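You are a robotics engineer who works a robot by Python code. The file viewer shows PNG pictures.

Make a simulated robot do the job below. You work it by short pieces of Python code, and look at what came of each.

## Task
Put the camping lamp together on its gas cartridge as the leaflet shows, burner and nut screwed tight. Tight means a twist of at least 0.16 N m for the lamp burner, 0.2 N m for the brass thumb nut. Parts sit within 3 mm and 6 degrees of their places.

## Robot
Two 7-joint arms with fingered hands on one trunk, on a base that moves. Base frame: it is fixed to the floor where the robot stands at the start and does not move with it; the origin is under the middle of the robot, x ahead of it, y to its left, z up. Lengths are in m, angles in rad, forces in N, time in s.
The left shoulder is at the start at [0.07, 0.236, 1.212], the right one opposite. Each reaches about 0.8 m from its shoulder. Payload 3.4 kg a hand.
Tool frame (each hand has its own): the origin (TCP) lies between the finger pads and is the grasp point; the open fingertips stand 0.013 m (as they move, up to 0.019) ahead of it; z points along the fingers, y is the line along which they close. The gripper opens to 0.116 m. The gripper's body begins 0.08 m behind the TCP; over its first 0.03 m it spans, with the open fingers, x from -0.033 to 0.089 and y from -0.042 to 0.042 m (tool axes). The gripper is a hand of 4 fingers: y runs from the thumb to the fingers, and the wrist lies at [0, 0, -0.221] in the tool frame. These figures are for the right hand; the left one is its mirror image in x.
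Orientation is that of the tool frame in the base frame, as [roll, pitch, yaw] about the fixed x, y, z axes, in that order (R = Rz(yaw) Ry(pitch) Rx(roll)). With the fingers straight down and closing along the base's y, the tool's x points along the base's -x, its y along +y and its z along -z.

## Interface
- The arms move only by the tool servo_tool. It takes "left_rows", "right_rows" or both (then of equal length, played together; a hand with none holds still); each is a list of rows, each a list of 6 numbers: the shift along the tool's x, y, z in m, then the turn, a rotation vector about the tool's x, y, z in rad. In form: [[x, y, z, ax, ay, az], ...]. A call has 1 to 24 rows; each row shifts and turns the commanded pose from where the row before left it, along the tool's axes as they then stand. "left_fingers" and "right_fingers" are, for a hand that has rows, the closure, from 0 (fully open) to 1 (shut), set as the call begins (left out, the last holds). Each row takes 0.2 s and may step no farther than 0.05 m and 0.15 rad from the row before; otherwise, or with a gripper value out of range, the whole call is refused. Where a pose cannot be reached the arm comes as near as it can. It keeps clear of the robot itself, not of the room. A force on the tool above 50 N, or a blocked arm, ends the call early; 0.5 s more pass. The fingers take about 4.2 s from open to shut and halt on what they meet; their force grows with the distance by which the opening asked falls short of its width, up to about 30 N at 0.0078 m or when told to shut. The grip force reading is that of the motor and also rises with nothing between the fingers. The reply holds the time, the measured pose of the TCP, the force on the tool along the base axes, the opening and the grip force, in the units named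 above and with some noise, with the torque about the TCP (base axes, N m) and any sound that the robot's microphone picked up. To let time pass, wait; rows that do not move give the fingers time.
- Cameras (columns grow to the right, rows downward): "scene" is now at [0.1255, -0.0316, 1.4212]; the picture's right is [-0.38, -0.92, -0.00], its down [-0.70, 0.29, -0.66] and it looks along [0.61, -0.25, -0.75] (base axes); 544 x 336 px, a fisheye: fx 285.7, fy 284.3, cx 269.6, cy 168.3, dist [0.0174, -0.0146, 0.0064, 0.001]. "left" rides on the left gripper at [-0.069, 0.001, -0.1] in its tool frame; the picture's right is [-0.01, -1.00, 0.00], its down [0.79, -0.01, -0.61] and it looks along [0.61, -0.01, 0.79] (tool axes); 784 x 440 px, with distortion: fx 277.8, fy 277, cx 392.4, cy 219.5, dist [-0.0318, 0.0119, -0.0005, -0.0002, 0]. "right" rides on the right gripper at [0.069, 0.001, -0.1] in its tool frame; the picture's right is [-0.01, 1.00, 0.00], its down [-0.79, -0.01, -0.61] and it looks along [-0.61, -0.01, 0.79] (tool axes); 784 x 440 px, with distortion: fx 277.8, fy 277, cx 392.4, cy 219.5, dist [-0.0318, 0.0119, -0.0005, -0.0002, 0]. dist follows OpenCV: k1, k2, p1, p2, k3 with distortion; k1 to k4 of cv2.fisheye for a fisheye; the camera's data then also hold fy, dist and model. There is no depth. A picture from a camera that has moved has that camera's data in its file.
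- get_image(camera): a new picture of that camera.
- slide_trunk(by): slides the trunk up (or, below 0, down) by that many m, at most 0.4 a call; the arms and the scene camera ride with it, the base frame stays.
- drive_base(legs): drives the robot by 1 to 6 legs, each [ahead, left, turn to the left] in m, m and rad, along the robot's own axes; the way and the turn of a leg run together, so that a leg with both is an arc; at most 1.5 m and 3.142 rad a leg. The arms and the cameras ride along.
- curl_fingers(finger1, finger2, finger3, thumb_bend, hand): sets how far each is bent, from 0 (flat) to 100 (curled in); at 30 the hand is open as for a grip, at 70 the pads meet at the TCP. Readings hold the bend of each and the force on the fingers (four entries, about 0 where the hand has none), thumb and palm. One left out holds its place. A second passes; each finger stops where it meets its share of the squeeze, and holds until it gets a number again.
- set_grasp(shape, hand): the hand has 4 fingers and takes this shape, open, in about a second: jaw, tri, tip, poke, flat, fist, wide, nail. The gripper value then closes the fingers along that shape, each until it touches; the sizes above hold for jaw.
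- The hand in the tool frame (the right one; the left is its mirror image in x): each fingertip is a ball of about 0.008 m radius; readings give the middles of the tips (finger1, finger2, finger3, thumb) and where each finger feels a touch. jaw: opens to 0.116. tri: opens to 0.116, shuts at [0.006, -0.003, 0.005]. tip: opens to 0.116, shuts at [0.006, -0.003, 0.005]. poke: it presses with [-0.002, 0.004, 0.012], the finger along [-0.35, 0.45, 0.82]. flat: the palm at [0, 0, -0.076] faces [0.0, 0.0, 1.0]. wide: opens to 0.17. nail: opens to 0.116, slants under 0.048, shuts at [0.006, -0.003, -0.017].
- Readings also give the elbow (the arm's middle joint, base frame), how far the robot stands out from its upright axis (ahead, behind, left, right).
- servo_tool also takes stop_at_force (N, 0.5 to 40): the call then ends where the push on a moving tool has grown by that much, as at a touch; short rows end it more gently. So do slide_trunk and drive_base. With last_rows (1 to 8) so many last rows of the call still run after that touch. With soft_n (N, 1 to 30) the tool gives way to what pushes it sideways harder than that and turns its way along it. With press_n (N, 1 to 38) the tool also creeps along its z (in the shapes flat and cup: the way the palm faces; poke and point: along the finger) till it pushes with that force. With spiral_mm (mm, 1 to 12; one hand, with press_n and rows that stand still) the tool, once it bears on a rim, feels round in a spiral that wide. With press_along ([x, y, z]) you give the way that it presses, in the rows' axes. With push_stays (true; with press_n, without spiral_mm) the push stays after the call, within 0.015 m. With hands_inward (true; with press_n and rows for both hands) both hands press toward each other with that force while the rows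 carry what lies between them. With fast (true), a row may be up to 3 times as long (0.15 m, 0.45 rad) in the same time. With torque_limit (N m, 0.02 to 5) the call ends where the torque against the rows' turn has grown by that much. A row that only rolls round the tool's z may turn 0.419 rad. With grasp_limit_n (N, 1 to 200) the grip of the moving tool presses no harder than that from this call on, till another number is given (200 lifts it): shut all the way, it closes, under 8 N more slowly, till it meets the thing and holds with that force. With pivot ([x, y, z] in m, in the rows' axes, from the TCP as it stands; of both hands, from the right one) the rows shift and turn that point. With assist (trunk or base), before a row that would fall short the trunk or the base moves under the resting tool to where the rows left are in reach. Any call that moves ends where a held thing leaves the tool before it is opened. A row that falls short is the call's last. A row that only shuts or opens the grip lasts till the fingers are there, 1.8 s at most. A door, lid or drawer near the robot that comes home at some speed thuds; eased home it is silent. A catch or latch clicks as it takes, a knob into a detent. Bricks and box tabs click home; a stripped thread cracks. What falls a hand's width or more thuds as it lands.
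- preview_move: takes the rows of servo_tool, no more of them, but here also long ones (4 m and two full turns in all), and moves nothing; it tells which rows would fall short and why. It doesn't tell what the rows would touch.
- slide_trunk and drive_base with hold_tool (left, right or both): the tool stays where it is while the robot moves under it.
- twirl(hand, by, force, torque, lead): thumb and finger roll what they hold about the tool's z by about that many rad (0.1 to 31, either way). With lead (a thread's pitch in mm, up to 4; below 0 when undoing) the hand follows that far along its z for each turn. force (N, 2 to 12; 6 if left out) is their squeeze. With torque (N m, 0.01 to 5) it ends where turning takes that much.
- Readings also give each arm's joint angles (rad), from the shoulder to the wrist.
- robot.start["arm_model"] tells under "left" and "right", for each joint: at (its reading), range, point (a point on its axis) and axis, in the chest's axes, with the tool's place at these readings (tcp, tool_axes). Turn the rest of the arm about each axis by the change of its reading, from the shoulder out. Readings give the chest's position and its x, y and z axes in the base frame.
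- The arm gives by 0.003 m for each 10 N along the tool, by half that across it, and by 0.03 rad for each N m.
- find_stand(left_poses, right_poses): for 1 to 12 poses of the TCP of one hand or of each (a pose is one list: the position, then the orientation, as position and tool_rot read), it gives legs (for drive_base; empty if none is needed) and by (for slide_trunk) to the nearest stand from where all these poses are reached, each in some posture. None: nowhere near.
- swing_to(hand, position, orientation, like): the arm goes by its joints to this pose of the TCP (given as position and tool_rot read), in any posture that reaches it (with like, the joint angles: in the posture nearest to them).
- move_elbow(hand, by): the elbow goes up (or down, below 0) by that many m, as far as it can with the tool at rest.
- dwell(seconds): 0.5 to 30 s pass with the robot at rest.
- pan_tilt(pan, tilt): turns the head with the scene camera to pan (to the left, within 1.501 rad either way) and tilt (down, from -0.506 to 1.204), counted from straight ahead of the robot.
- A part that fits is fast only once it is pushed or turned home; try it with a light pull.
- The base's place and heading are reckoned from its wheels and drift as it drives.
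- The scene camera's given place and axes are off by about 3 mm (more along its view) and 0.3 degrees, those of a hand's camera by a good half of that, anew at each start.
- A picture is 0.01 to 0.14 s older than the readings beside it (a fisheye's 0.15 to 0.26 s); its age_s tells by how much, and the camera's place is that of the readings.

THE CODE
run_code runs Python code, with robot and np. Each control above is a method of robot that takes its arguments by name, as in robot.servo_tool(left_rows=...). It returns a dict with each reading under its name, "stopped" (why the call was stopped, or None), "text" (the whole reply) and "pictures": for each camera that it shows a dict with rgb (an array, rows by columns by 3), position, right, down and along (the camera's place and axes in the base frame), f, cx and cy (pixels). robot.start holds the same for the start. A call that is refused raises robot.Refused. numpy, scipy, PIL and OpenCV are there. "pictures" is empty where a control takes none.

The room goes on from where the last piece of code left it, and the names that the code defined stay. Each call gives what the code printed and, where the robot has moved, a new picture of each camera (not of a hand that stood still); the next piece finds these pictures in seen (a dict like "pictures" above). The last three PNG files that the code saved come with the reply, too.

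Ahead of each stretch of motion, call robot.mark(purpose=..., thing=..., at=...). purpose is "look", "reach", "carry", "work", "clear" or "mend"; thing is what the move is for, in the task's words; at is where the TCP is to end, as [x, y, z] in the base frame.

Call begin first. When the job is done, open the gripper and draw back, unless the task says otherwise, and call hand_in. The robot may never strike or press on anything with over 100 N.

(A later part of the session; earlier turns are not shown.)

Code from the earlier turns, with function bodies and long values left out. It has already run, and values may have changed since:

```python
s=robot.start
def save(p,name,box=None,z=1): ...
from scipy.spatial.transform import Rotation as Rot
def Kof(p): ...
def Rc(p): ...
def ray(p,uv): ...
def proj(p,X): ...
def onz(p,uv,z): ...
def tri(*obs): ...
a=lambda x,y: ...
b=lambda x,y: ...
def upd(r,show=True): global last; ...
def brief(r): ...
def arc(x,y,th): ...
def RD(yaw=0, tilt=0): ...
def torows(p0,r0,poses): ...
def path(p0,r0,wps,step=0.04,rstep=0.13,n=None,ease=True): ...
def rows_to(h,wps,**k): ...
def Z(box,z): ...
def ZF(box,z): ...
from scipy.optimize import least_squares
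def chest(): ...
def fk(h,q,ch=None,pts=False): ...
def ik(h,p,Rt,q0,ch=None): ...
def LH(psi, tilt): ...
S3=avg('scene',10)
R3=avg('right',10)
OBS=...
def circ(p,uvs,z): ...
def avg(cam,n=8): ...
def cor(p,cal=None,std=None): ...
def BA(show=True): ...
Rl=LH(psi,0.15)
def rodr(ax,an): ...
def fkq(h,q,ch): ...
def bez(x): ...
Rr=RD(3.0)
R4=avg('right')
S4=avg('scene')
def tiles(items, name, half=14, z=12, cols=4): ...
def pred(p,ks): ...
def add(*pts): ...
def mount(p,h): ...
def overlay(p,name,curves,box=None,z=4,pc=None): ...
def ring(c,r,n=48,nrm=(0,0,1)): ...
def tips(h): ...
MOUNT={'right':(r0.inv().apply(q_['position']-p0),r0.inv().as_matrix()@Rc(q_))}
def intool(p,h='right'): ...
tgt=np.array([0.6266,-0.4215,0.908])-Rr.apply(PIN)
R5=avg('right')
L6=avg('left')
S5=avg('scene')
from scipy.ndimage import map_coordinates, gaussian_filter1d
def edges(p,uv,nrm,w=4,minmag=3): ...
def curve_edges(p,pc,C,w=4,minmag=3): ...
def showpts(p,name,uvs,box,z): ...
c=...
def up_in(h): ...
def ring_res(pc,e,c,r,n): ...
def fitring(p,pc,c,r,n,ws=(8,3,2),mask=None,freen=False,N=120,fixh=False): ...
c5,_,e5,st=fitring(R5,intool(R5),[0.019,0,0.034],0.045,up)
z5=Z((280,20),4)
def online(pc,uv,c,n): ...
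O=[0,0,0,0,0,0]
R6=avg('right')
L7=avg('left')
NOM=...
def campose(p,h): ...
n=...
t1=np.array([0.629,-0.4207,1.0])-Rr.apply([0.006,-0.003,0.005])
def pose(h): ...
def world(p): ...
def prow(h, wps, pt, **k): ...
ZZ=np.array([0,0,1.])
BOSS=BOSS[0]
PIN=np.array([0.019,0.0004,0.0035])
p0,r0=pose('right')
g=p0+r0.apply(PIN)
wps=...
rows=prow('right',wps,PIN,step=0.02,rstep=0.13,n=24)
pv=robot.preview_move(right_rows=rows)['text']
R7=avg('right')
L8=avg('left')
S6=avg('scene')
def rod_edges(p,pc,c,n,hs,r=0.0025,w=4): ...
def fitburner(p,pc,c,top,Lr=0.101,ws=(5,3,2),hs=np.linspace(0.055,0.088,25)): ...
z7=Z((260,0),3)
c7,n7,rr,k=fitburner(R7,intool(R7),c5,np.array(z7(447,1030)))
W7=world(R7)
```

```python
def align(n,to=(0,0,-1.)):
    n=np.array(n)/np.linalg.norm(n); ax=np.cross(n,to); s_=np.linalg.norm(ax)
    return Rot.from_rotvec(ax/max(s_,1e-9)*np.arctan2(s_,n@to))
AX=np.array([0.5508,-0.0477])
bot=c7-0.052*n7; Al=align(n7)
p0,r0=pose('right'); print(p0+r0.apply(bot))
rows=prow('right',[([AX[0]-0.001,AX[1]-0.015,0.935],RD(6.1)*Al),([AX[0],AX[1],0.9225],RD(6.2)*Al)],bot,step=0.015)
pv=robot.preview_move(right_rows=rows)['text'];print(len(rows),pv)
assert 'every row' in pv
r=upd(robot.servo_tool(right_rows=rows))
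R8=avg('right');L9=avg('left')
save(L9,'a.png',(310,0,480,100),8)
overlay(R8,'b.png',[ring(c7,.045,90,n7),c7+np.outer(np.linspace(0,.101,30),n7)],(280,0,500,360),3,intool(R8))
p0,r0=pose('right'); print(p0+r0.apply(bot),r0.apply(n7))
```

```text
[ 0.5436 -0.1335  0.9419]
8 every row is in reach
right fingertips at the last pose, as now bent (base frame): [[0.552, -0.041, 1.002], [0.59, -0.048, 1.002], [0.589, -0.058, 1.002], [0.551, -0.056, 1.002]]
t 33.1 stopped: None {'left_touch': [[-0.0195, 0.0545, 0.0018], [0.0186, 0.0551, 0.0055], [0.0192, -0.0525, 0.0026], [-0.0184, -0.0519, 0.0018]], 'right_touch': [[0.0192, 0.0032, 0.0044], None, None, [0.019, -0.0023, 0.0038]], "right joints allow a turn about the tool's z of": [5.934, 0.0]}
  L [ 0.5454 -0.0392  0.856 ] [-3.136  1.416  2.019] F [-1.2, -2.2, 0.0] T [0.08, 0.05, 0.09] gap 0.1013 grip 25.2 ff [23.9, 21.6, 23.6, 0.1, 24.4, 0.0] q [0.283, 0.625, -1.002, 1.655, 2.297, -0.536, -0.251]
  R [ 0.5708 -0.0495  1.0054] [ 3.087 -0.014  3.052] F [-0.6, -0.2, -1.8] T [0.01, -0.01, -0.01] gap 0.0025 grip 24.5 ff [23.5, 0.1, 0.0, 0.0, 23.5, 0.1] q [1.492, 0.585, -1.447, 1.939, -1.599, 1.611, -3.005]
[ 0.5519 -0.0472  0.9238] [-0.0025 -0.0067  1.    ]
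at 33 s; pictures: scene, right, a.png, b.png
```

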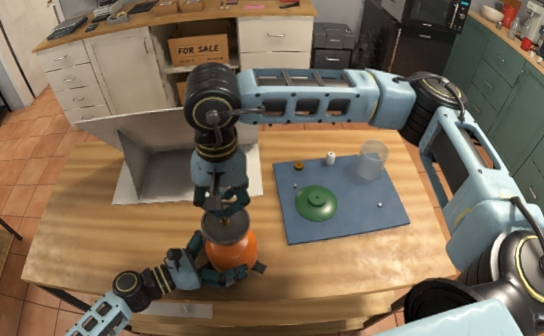

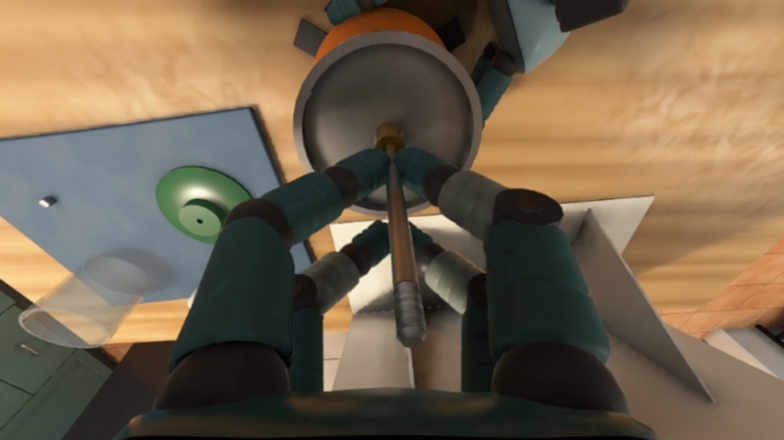

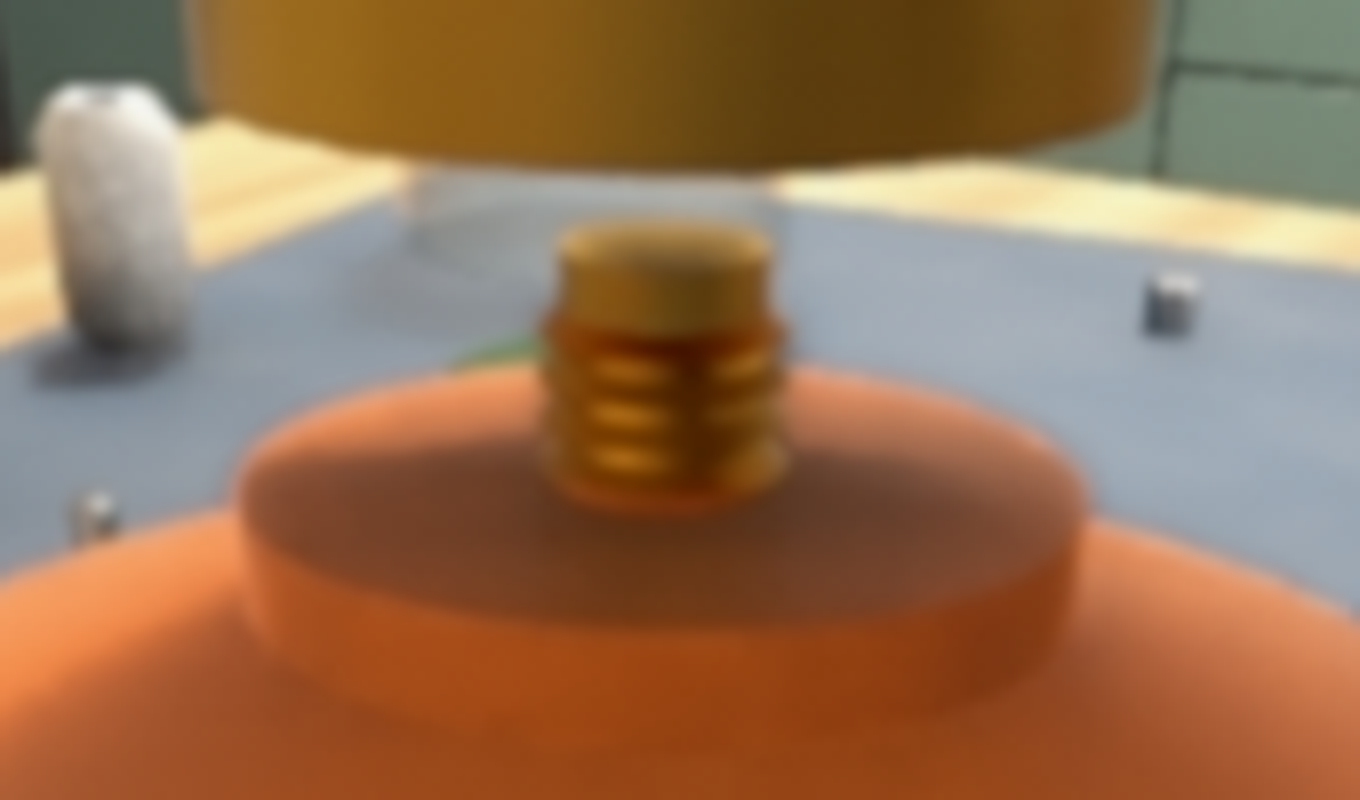

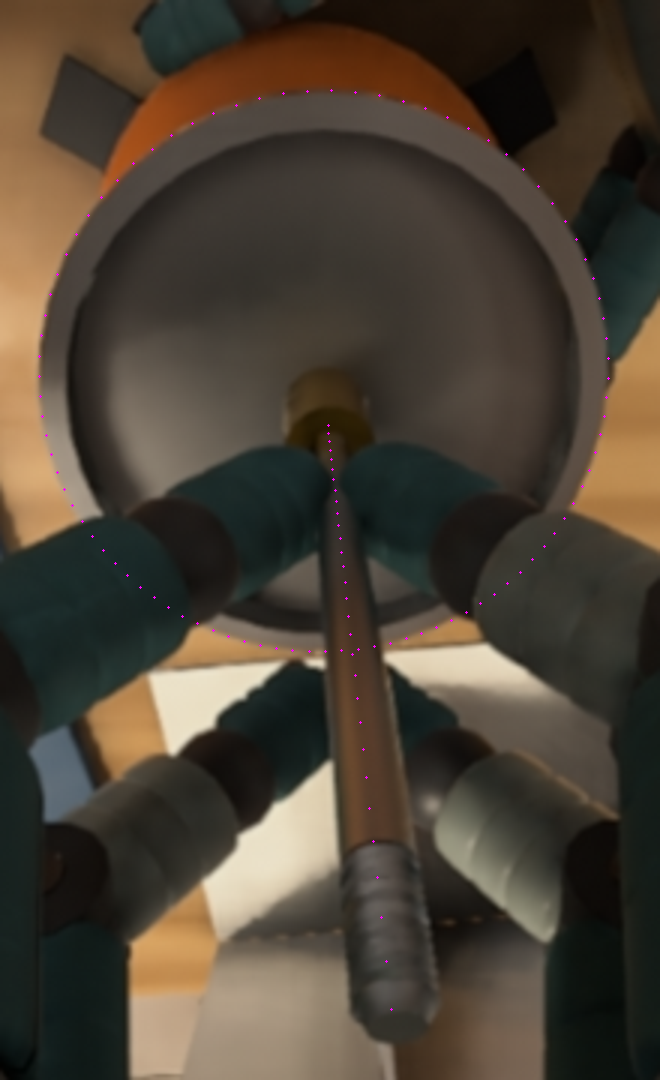

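```python
W9=world(L9); z9=Z((310,0),8)
B9=fitring(L9,W9,BOSS,0.017,ZZ,ws=(4,3,2,1.5)); print(B9[0::3]); B9=B9[0]
W=world(L7); zz=Z((290,0),6); d1,d2=ray(W,zz(932,235)),ray(W,zz(1070,237)); print('collar R',np.linalg.norm(np.array([0.6265,-0.4215,0.833])-W['position'])*np.sin(np.arccos(d1@d2)/2))
e=np.array([z9(*x) for x in[(208,100),(240,127),(320,150),(450,167),(670,175),(880,166),(1020,152),(1110,128),(1141,100)]])
for r_ in(0.016,0.0165,0.017,0.0175,0.018):
    oo=least_squares(lambda x:ring_res(W9,e,x,r_,ZZ),B9+[0,0,0.012],x_scale=.001)
    c_,_,ee,st=fitring(L9,W9,oo.x,r_,ZZ,ws=(2,1.5),mask=lambda e:e[:,1]>11.5); print(r_,oo.x-B9,c_-B9,st)
z8=Z((280,0),3); c8,n8,rr,k=fitburner(R8,intool(R8),c7,np.array(z8(394,1027)),ws=(3,2)); p0,r0=pose('right'); print(c8,n8,k,p0+r0.apply(c8-0.052*n8),r0.apply(n8))
```

```text
(array([ 0.5511, -0.048 ,  0.9101]), (99, 0.19))
collar R 0.01648553385312855
0.016 [-0.002   0.004   0.0138] [-0.0021  0.0046  0.0139] (47, 0.16)
0.0165 [-0.0007  0.0013  0.0133] [-0.0009  0.002   0.0135] (47, 0.16)
0.017 [ 0.0005 -0.0013  0.0129] [ 0.0004 -0.0007  0.013 ] (47, 0.16)
0.0175 [ 0.0018 -0.0039  0.0125] [ 0.0016 -0.0033  0.0126] (47, 0.16)
0.018 [ 0.003  -0.0066  0.012 ] [ 0.0028 -0.0059  0.0122] (47, 0.16)
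[ 0.0187 -0.0012  0.031 ] [ 0.0036  0.0522 -0.9986] 120 [ 0.5514 -0.0473  0.9239] [ 0.0089 -0.0054  0.9999]
at 33 s; pictures: none, as the robot has not moved
```

```python
def wrow(h,d,rv=(0,0,0)):
    r0=pose(h)[1]; return [float(x) for x in np.r_[r0.inv().apply(d),r0.inv().apply(rv)]]
def collar(name='a.png',h0=0.006):
    L=avg('left',5); W=world(L); B=fitring(L,W,B9,0.017,ZZ,ws=(3,2,1.5),mask=lambda e:e[:,1]>66)[0]
    save(L,name,(310,0,480,100),7); return L
robot.mark(purpose='carry',thing='lamp burner',at=[0.570,-0.050,0.997])
rows=[wrow('right',[-0.0003,0,-0.003])]+[wrow('right',[0,0,-0.001])]*8
r=upd(robot.servo_tool(right_rows=rows,stop_at_force=3))
L10=collar(); p0,r0=pose('right'); print(p0+r0.apply(c8-0.052*n8),r0.apply(n8))
```

```text
t 35.6 stopped: stopped in row 9 (right hand): the force on the tool changed by as much as was asked; the commanded pose now lies on the row's line, as far along as the tool got {'left_touch': [[-0.0185, 0.0552, 0.0021], [0.0178, 0.0555, 0.0058], [0.0192, -0.0517, 0.0033], [-0.0186, -0.0522, 0.0019]], 'right_touch': [[0.019, 0.0032, 0.004], None, None, [0.0193, -0.0032, 0.0044]], "right joints allow a turn about the tool's z of": [5.934, 0.0], 'stopped in row 9 (right hand)': "the force on the tool changed by as much as was asked; the commanded pose now lies on the row's line, as far along as the tool got"}
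  L [ 0.5455 -0.0391  0.856 ] [-3.136  1.417  2.022] F [-0.8, -0.6, 0.2] T [0.05, 0.06, 0.01] gap 0.1013 grip 24.8 ff [23.9, 21.7, 23.0, 0.0, 24.6, 0.0] q [0.286, 0.627, -1.005, 1.656, 2.302, -0.534, -0.253]
  R [ 0.5684 -0.0494  0.9959] [ 3.085 -0.016  3.051] F [0.2, 0.4, -0.1] T [0.01, 0.02, -0.01] gap 0.0021 grip 25.1 ff [23.6, 0.0, 0.0, 0.0, 23.1, 0.0] q [1.543, 0.595, -1.527, 1.948, -1.576, 1.546, -3.0]
[ 0.5483 -0.0492  0.9158] [ 0.0089 -0.0055  0.9999]
at 36 s; pictures: scene, right, a.png
```

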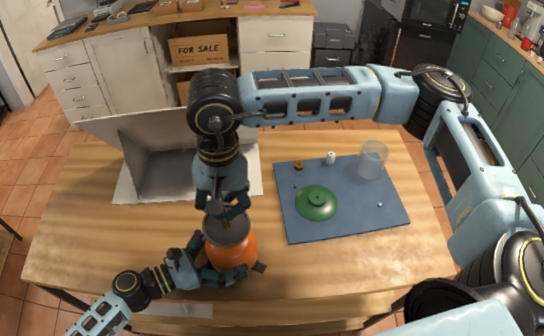

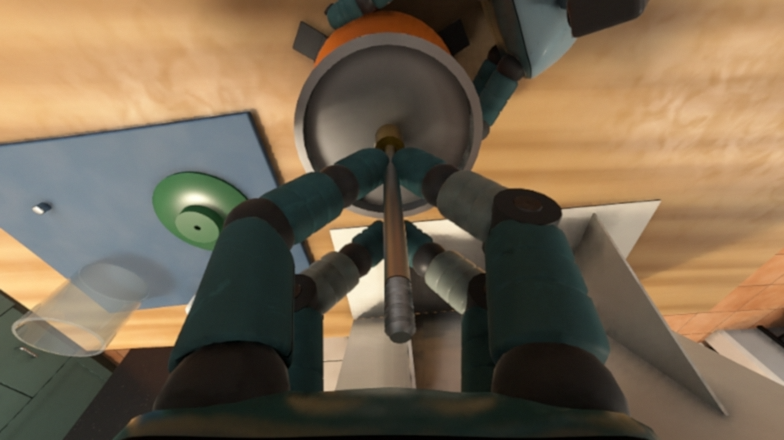

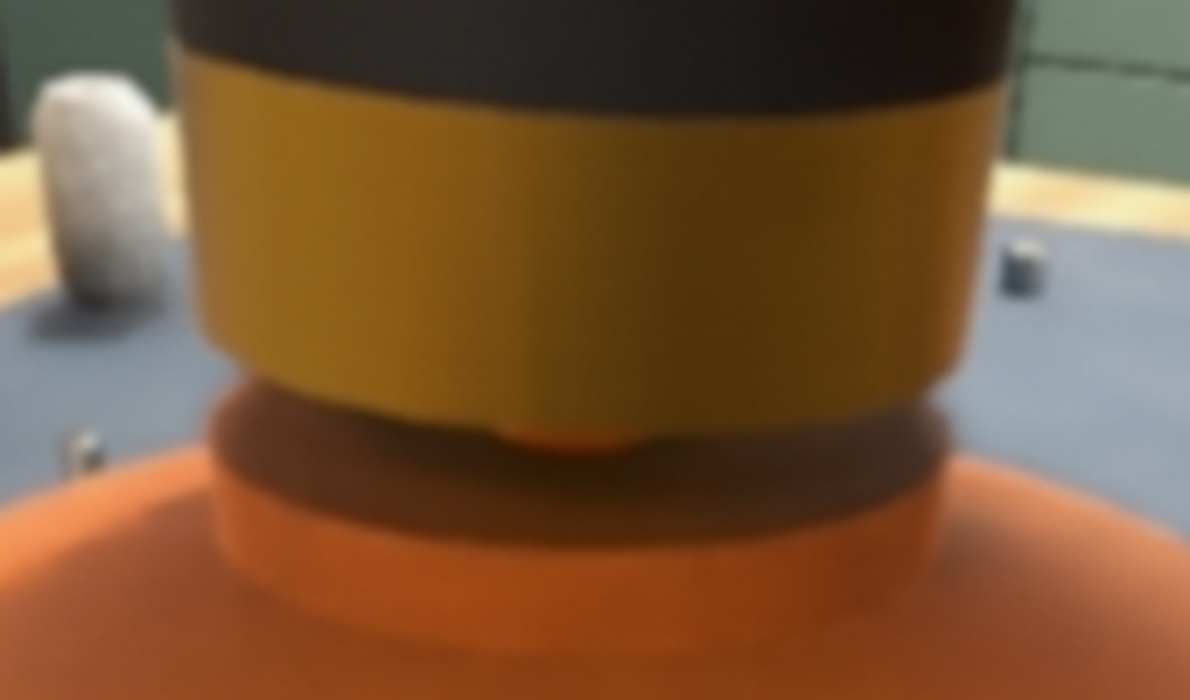

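```python
def fitburner2(p,pc,c,n,ws=(6,3,2),hs=np.linspace(0.05,0.085,25),Lt=None):
    # rim + rod edges + line where the thread begins
    c=np.array(c,float);n=np.array(n,float)
    for w in ws:
        e,ok=curve_edges(p,pc,ring(c,0.045,150,n),min(w,3)); e=e[ok]
        E=rod_edges(p,pc,c,n,hs,0.003,w)
        u=np.cross(n,[.3,.9,.1]);u/=np.linalg.norm(u);v=np.cross(n,u)
        def un(x): nn=n+x[3]*u+x[4]*v; return c+x[:3],nn/np.linalg.norm(nn)
        def f(x):
            cc,nn=un(x); res=[ring_res(pc,e,cc,0.045,nn)]
            for ee in E:
                d=ray(pc,ee); m=np.cross(d,nn); m/=np.linalg.norm(m,axis=1)[:,None]; res.append((np.abs(m@(cc-pc['position']))-0.003)/0.0003)
            return np.concatenate(res)
        oo=least_squares(f,np.zeros(5),loss='cauchy',f_scale=w/8,x_scale=[.001,.001,.001,.02,.02]); c,n=un(oo.x)
    return c,n
R9=avg('right')
def gapfit(L,h0):
    W=world(L); B=fitring(L,W,B9,0.017,ZZ,ws=(3,2,1.5),mask=lambda e:e[:,1]>64)[0]
    # near edge of the brass/black border on the collar
    d=W['position']-B; d[2]=0; d/=np.linalg.norm(d); hs=np.arange(0.0085,0.017,0.00005); sd_=np.cross(ZZ,d); g=0
    for an in np.linspace(-0.6,0.3,10):
        uv=proj(W,B+0.017*(np.cos(an)*d+np.sin(an)*sd_)+np.outer(hs,ZZ)); im=L['rgb'].astype(float)
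        g=g+map_coordinates(im[...,0]-im[...,2],[uv[:,1],uv[:,0]],order=1)
    return B,hs[np.argmin(gaussian_filter1d(g,3,order=1))]
print(gapfit(L10,0))
W=world(L10); z10=Z((310,0),7); e=np.array([z10(*x) for x in[(205,335),(260,380),(400,420),(580,434),(780,428),(900,402),(960,360)]])
oo=least_squares(lambda x:ring_res(W,e,x,0.017,ZZ),B9+[0,0,0.004],x_scale=.001);print(oo.x-B9)
c9,n9,rr,k=fitburner(R9,intool(R9),c8,np.array([400.3,338.8]),ws=(4,3,2)); p0,r0=pose('right'); print(c9,n9,k,p0+r0.apply(c9-0.052*n9),r0.apply(n9),'pinch',p0+r0.apply(c9+0.0275*n9))
overlay(R9,'b.png',[ring(c9,.045,90,n9),c9+np.outer(np.linspace(0,.101,30),n9)],(280,0,500,360),3,intool(R9))
```

```text
(array([ 0.5512, -0.0481,  0.91  ]), np.float64(0.014399999999999965))
[ 0.0003 -0.0012  0.0037]
[ 0.0181 -0.0011  0.0311] [ 0.0289  0.0321 -0.9991] 134 [ 0.5504 -0.0482  0.9157] [-0.0181 -0.0232  0.9996] pinch [ 0.5489 -0.0501  0.9952]
at 36 s; pictures: b.png
```

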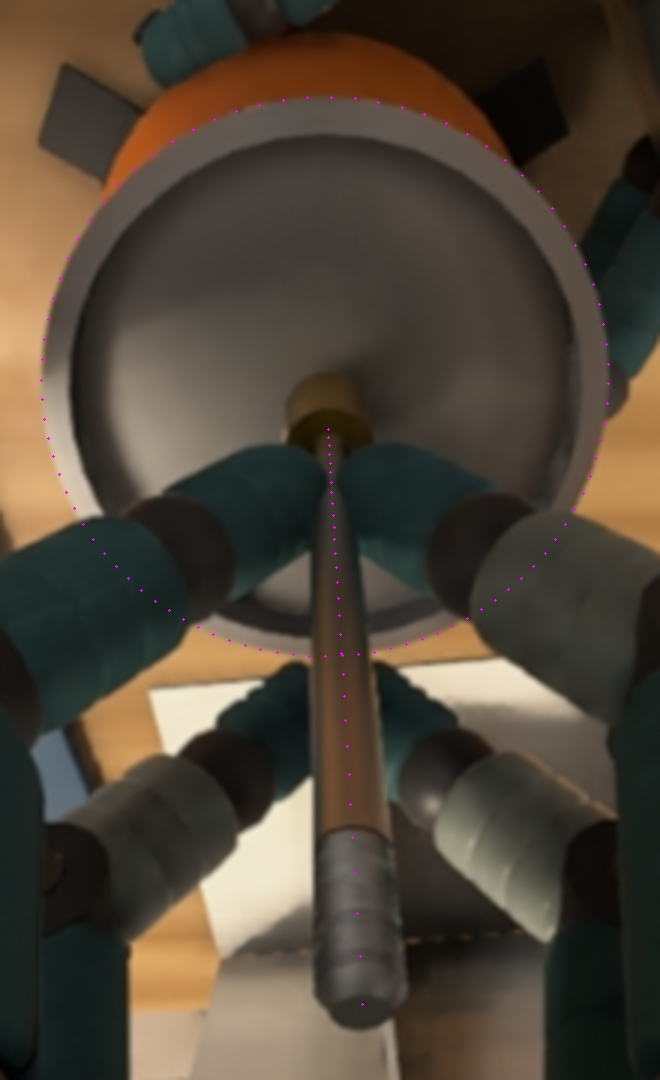

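```python
PV=[0.0189,0.0,0.0036]
def level_row(h,pt,xy,gain=0.7,dz=0.0):
    p0,r0=pose(h); g=p0+r0.apply(pt); d=np.r_[(np.array(xy)-g[:2])*gain,dz]
    rv=align(r0.apply([0,0,1.]),(0,0,-1.)).as_rotvec()
    return wrow(h,d,rv)
rows=[level_row('right',PV,AX)]+[[0,0,0,0,0,0.2]]+[[0,0,0,0,0,0.4]]*13+[[0,0,0,0,0,0.25]]
print(rows[0])
try: print(robot.preview_move(right_rows=rows,pivot=PV)['text'])
except Exception as e: print(e)
robot.mark(purpose='work',thing='lamp burner',at=[0.567,-0.038,0.997])
r=upd(robot.servo_tool(right_rows=rows,pivot=PV,press_n=3,torque_limit=0.25))
L11=collar(); print(gapfit(L11,0)); R10=avg('right')
c,n=fitburner2(R10,intool(R10),c9,[0,0,-1.]); p0,r0=pose('right'); print(c,n,p0+r0.apply(c-0.052*n),r0.apply(n),'pinch',p0+r0.apply(c+0.0275*n))
overlay(R10,'b.png',[ring(c,.045,90,n),c+np.outer(np.linspace(0,.101,30),n)],(280,0,500,360),3,intool(R10))
```

```text
[-0.0011903530261659053, 0.0016069753047428196, 7.597899635219522e-05, 0.05685542242782568, -0.012998186206288008, -1.011150423404762e-20]
every row is in reach
right fingertips at the last pose, as now bent (base frame): [[0.549, -0.042, 0.992], [0.582, -0.024, 0.993], [0.587, -0.033, 0.993], [0.556, -0.055, 0.992]]
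Traceback (most recent call last):
  File "code37", line 12, in <module>
    r=upd(robot.servo_tool(right_rows=rows,pivot=PV,press_n=3,torque_limit=0.25))
          ~~~~~~~~~~~~~~~~^^^^^^^^^^^^^^^^^^^^^^^^^^^^^^^^^^^^^^^^^^^^^^^^^^^^^^
Refused: row 2 steps farther than a row can; nothing moved
at 36 s; pictures: scene
```

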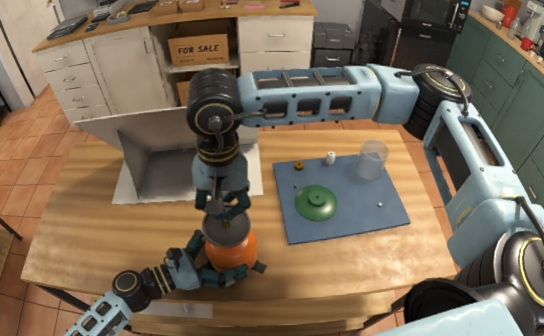

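```python
rows=[level_row('right',PV,AX)]+[[0,0,0,0,0,0.149]]*23
r=upd(robot.servo_tool(right_rows=rows,pivot=PV,press_n=3,torque_limit=0.25))
def bstate(c0=None):
    global c,n,Rn,Ln
    Ln=collar(); print('boss, collar top',gapfit(Ln,0)); Rn=avg('right')
    c,n=fitburner2(Rn,intool(Rn),c9 if c0 is None else c0,[0,0,-1.]); p0,r0=pose('right'); print('tool',c,n,'bottom',p0+r0.apply(c-0.052*n),r0.apply(n),'pinch',p0+r0.apply(c+0.0275*n))
    overlay(Rn,'b.png',[ring(c,.045,90,n),c+np.outer(np.linspace(0,.101,30),n)],(280,0,500,360),3,intool(Rn))
bstate()
```

```text
t 41.1 stopped: None {'left_touch': [[-0.0198, 0.0554, 0.0018], [0.0188, 0.0549, 0.0059], [0.0194, -0.0517, 0.0032], [-0.0187, -0.0516, 0.0012]], 'right_touch': [[0.0191, 0.0018, 0.0041], None, None, [0.0187, -0.0018, 0.0043]], "right joints allow a turn about the tool's z of": [2.443, -3.491]}
  L [ 0.5454 -0.0391  0.856 ] [-3.136  1.417  2.02 ] F [-0.5, -1.8, 0.1] T [0.07, 0.02, -0.04] gap 0.1013 grip 24.9 ff [24.4, 21.5, 23.5, 0.0, 24.6, 0.0] q [0.288, 0.627, -1.007, 1.655, 2.302, -0.536, -0.253]
  R [ 0.5347 -0.0402  0.9956] [ 3.138  0.005 -0.372] F [1.5, -1.0, 2.0] T [0.0, -0.02, 0.05] gap 0.0023 grip 25.3 ff [25.0, 0.0, 0.0, 0.1, 25.2, 0.0] q [1.51, 0.504, -1.499, 1.993, -1.6, 1.632, 0.555]
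boss, collar top (array([ 0.5508, -0.0475,  0.9093]), np.float64(0.012649999999999976))
tool [ 0.0192 -0.0005  0.0306] [-0.0032  0.0042 -1.    ] bottom [ 0.5504 -0.0471  0.9123] [ 0.0005 -0.0009  1.    ] pinch [ 0.5505 -0.0471  0.9918]
at 41 s; pictures: scene, right, a.png, b.png
```

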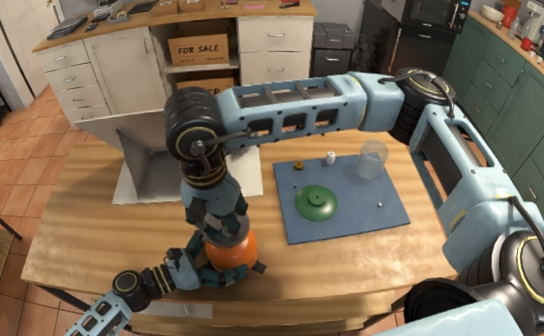

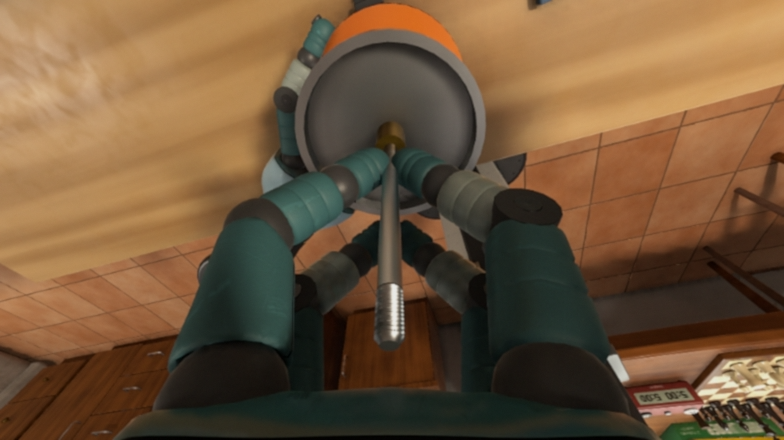

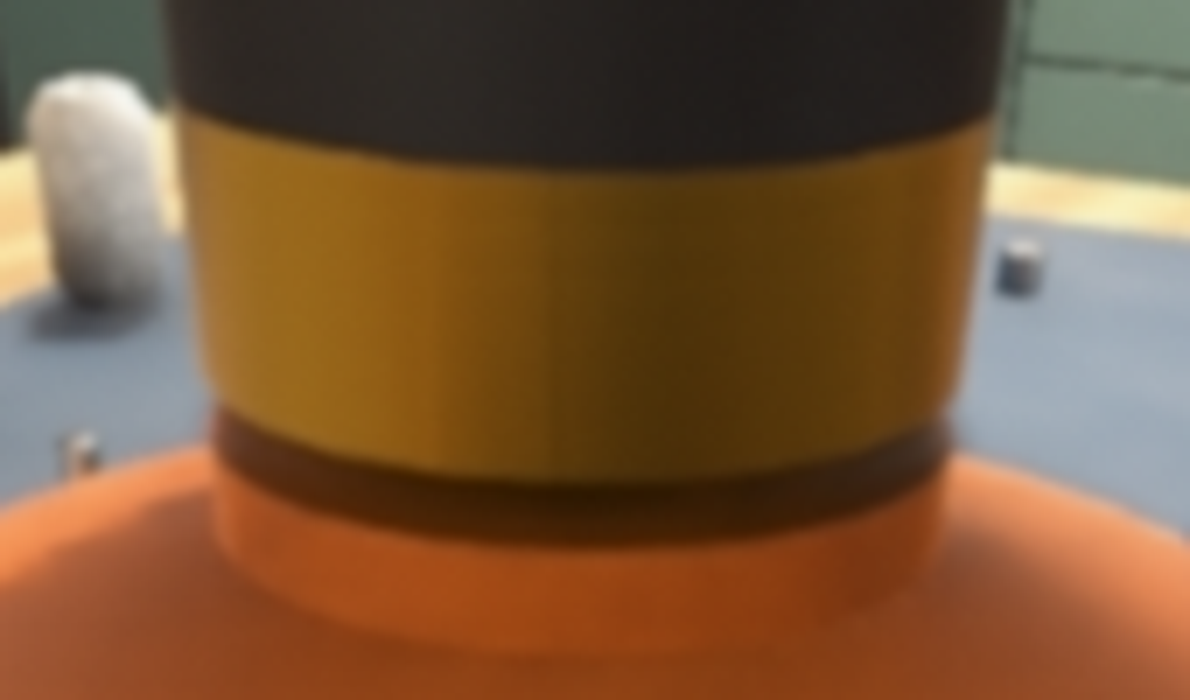

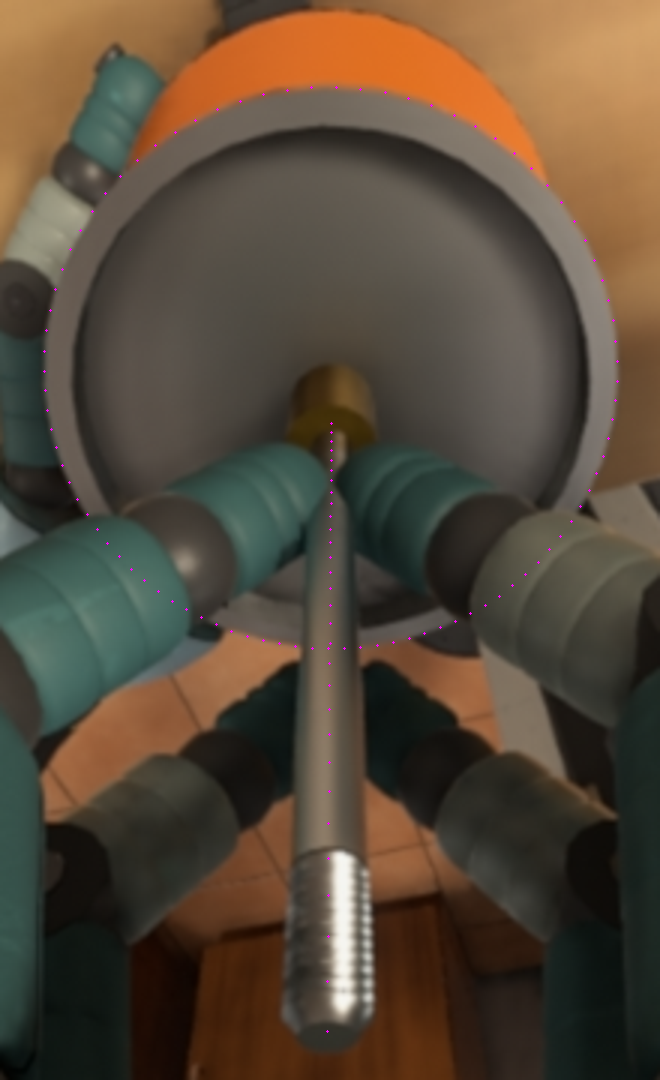

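```python
r=upd(robot.servo_tool(right_rows=[[0,0,0,0,0,0.149]]*15,pivot=PV,press_n=3,torque_limit=0.25))
bstate()
```

```text
t 44.7 stopped: None {'left_touch': [[-0.0189, 0.0551, 0.0011], [0.018, 0.0558, 0.0073], [0.0185, -0.0521, 0.0031], [-0.019, -0.0524, 0.0015]], 'right_touch': [[0.0193, 0.0036, 0.0045], None, None, [0.0188, -0.0037, 0.0043]], "right joints allow a turn about the tool's z of": [0.349, -5.585]}
  L [ 0.5454 -0.0391  0.856 ] [-3.136  1.417  2.02 ] F [-0.1, -2.1, -0.4] T [0.06, 0.03, -0.03] gap 0.1013 grip 25.2 ff [24.6, 21.6, 23.2, 0.1, 24.4, 0.0] q [0.288, 0.627, -1.007, 1.655, 2.302, -0.538, -0.251]
  R [ 0.5687 -0.0373  0.9936] [ 3.139 -0.006 -2.61 ] F [-1.7, 0.6, 1.7] T [-0.02, 0.03, 0.03] gap 0.0023 grip 25.3 ff [26.1, 0.1, 0.1, 0.0, 24.4, 0.0] q [1.473, 0.494, -1.459, 1.873, -1.628, 1.658, 2.679]
boss, collar top (array([ 0.5508, -0.0474,  0.9093]), np.float64(0.012249999999999978))
tool [ 0.0189 -0.0003  0.0306] [-0.0046 -0.0001 -1.    ] bottom [ 0.5508 -0.0482  0.9125] [0.0095 0.0022 1.    ] pinch [ 0.5516 -0.0481  0.992 ]
at 45 s; pictures: scene, right, a.png, b.png
```

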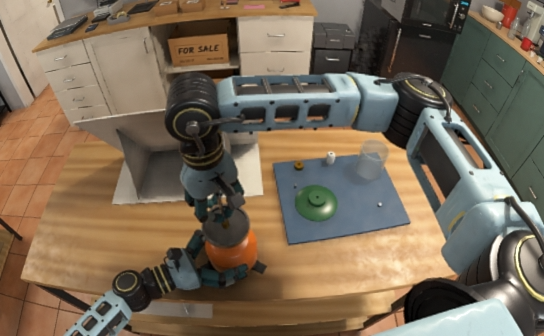

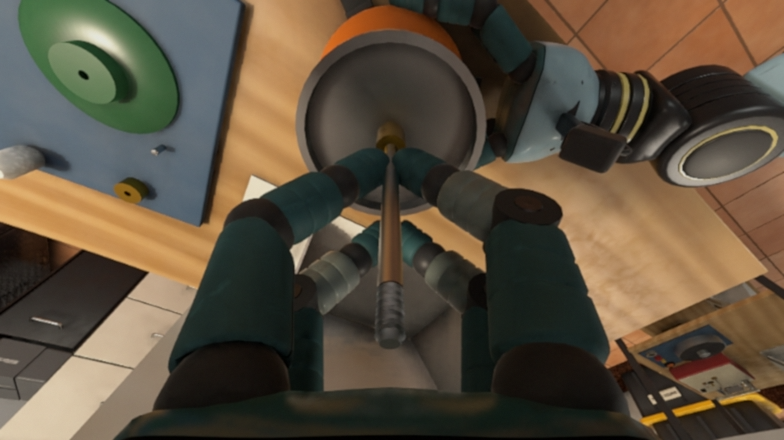

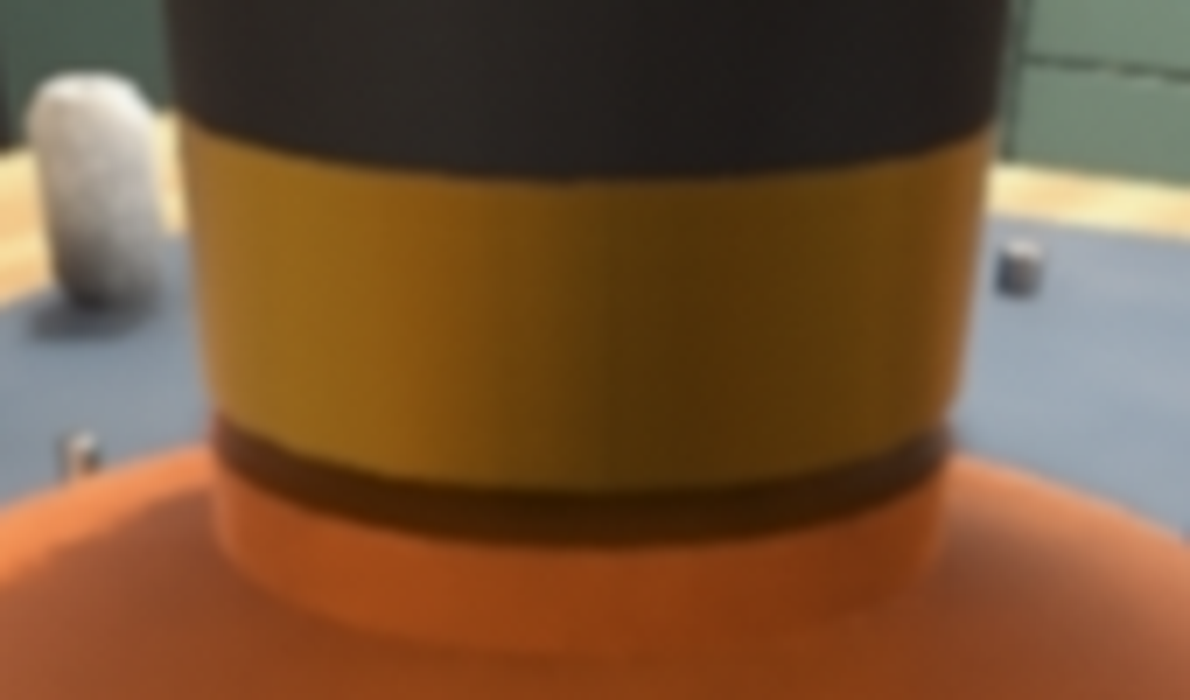

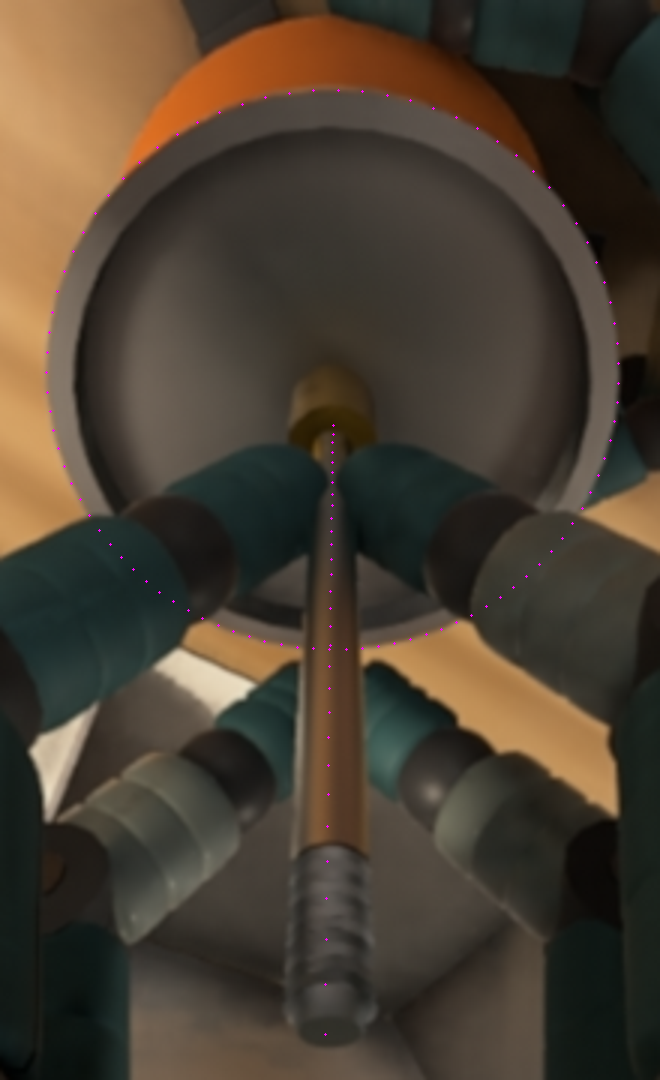

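```python
def roll(total,n,lead=0.0):
    w=np.ones(n); w[0]=w[-1]=0.5; w=w/w.sum()*total
    return [[0,0,float(x/(2*np.pi)*lead),0,0,float(x)] for x in w]
def brief(r):
    print('t',r.get('time_s'),'stopped:',r['stopped'], {k:r[k] for k in r if k not in s and k not in('pictures','left_touch') and not k.startswith('stopped')})
    for h in('left','right'):
        if h+'_position' in r:
            print(' ',h[0].upper(),np.array(r[h+'_position']),np.array(r[h+'_tool_rot']),'F',r[h+'_contact_force'],'T',r[h+'_wrist_torque'],'gap',r[h+'_finger_gap'],'grip',r[h+'_grip_force'],'ff',r[h+'_finger forces'],'q',r[h+'_joint angles'] if h=='right' else '')
robot.mark(purpose='work',thing='lamp burner',at=[0.567,-0.038,0.995])
r=upd(robot.servo_tool(right_rows=[O,O]+roll(-5.45,14),pivot=PV,fast=True,right_fingers=0.86))
bstate()
```

```text
t 49.8 stopped: None {"right joints allow a turn about the tool's z of": [5.76, -0.175]}
  L [ 0.5454 -0.0391  0.856 ] [-3.136  1.417  2.02 ] F [-1.2, -1.3, 1.7] T [0.03, 0.06, -0.01] gap 0.1013 grip 24.8 ff [24.6, 21.6, 23.2, 0.0, 24.6, 0.1] q 
  R [ 0.5718 -0.0529  0.9924] [-3.134  0.002  2.844] F [0.3, -0.7, -0.7] T [0.05, -0.05, -0.01] gap 0.0164 grip 0.0 ff [0.1, 0.0, 0.0, 0.0, 0.1, 0.0] q [1.52, 0.552, -1.517, 1.915, -1.602, 1.62, -2.784]
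boss, collar top (array([ 0.5509, -0.0475,  0.9093]), np.float64(0.012299999999999978))
tool [0.0207 0.0007 0.0289] [-0.0051 -0.0067 -1.    ] bottom [ 0.5514 -0.0472  0.9129] [ 0.0026 -0.0009  1.    ] pinch [ 0.5516 -0.0473  0.9924]
at 50 s; pictures: scene, right, a.png, b.png
```

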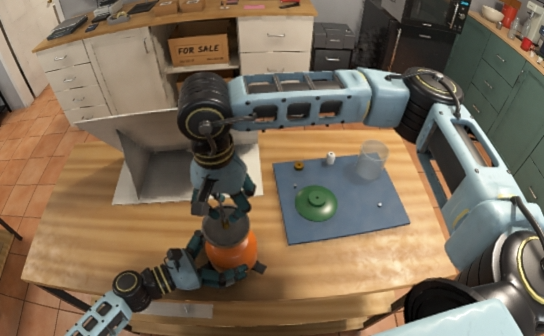

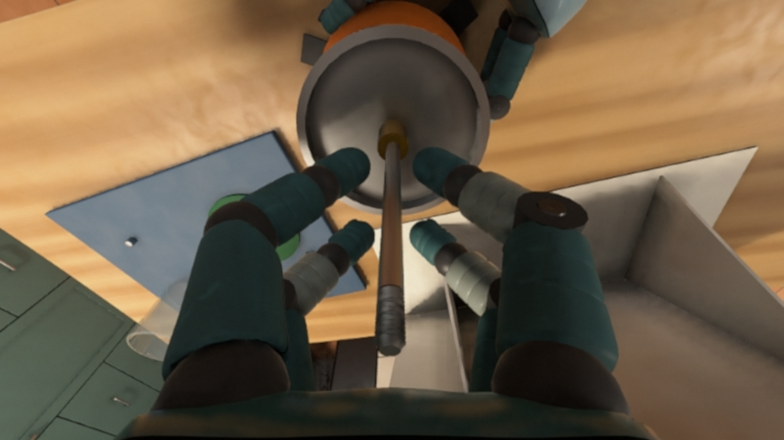

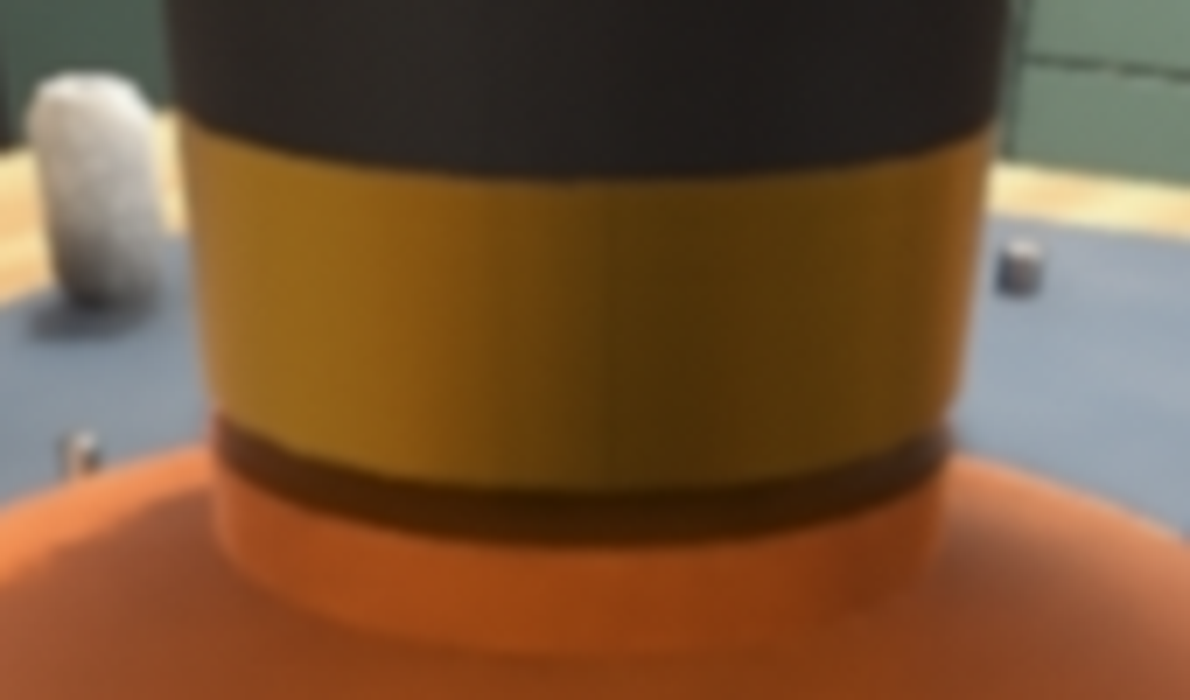

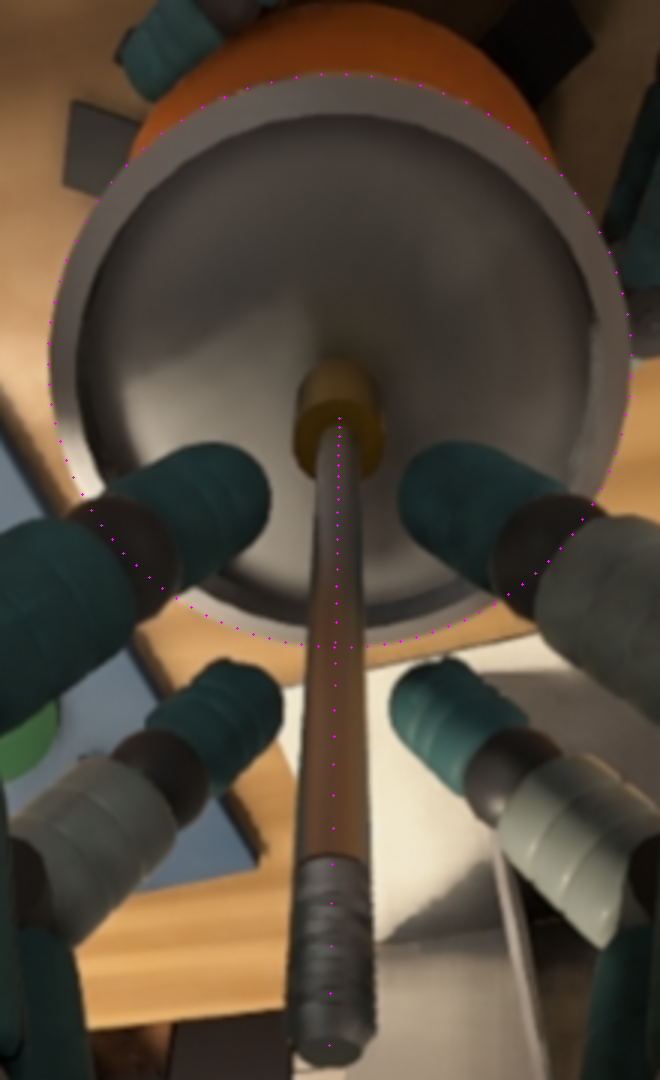

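```python
def centre_row(c,n,gain=0.75):
    g=c+n*((c[2]-PV[2])/-n[2]); return [float((g[0]-0.019)*gain),float((g[1]+0.0002)*gain),float(c[2]-0.031),0,0,0]
r=upd(robot.servo_tool(right_rows=[centre_row(c,n),O,O]+roll(5.55,21,0.001),pivot=PV,fast=True,right_fingers=1.0,grasp_limit_n=25))
bstate()
```

```text
t 55.3 stopped: None {'right_touch': [[0.0164, 0.0016, 0.0019], None, None, [0.0161, -0.0038, 0.0024]], "right joints allow a turn about the tool's z of": [0.175, -5.76]}
  L [ 0.5461 -0.0388  0.8552] [-3.132  1.419  2.03 ] F [2.9, 0.3, 0.2] T [0.05, 0.08, 0.1] gap 0.1012 grip 24.8 ff [27.2, 22.6, 22.5, 0.0, 25.1, 0.0] q 
  R [ 0.5665 -0.04    0.9952] [ 3.14  -0.006 -2.708] F [-2.6, 0.8, 0.3] T [0.04, -0.07, -0.04] gap 0.0112 grip 25.4 ff [8.1, 0.0, 0.0, 0.0, 6.6, 0.0] q [1.473, 0.503, -1.456, 1.89, -1.627, 1.663, 2.787]
boss, collar top (array([ 0.5517, -0.0465,  0.9113]), np.float64(0.01199999999999998))
tool [ 0.0153 -0.0011  0.0323] [ 0.0039 -0.0064 -1.    ] bottom [ 0.5517 -0.0478  0.9123] [ 0.0036 -0.0053  1.    ] pinch [ 0.552  -0.0482  0.9918]
at 55 s; pictures: scene, right, a.png, b.png
```

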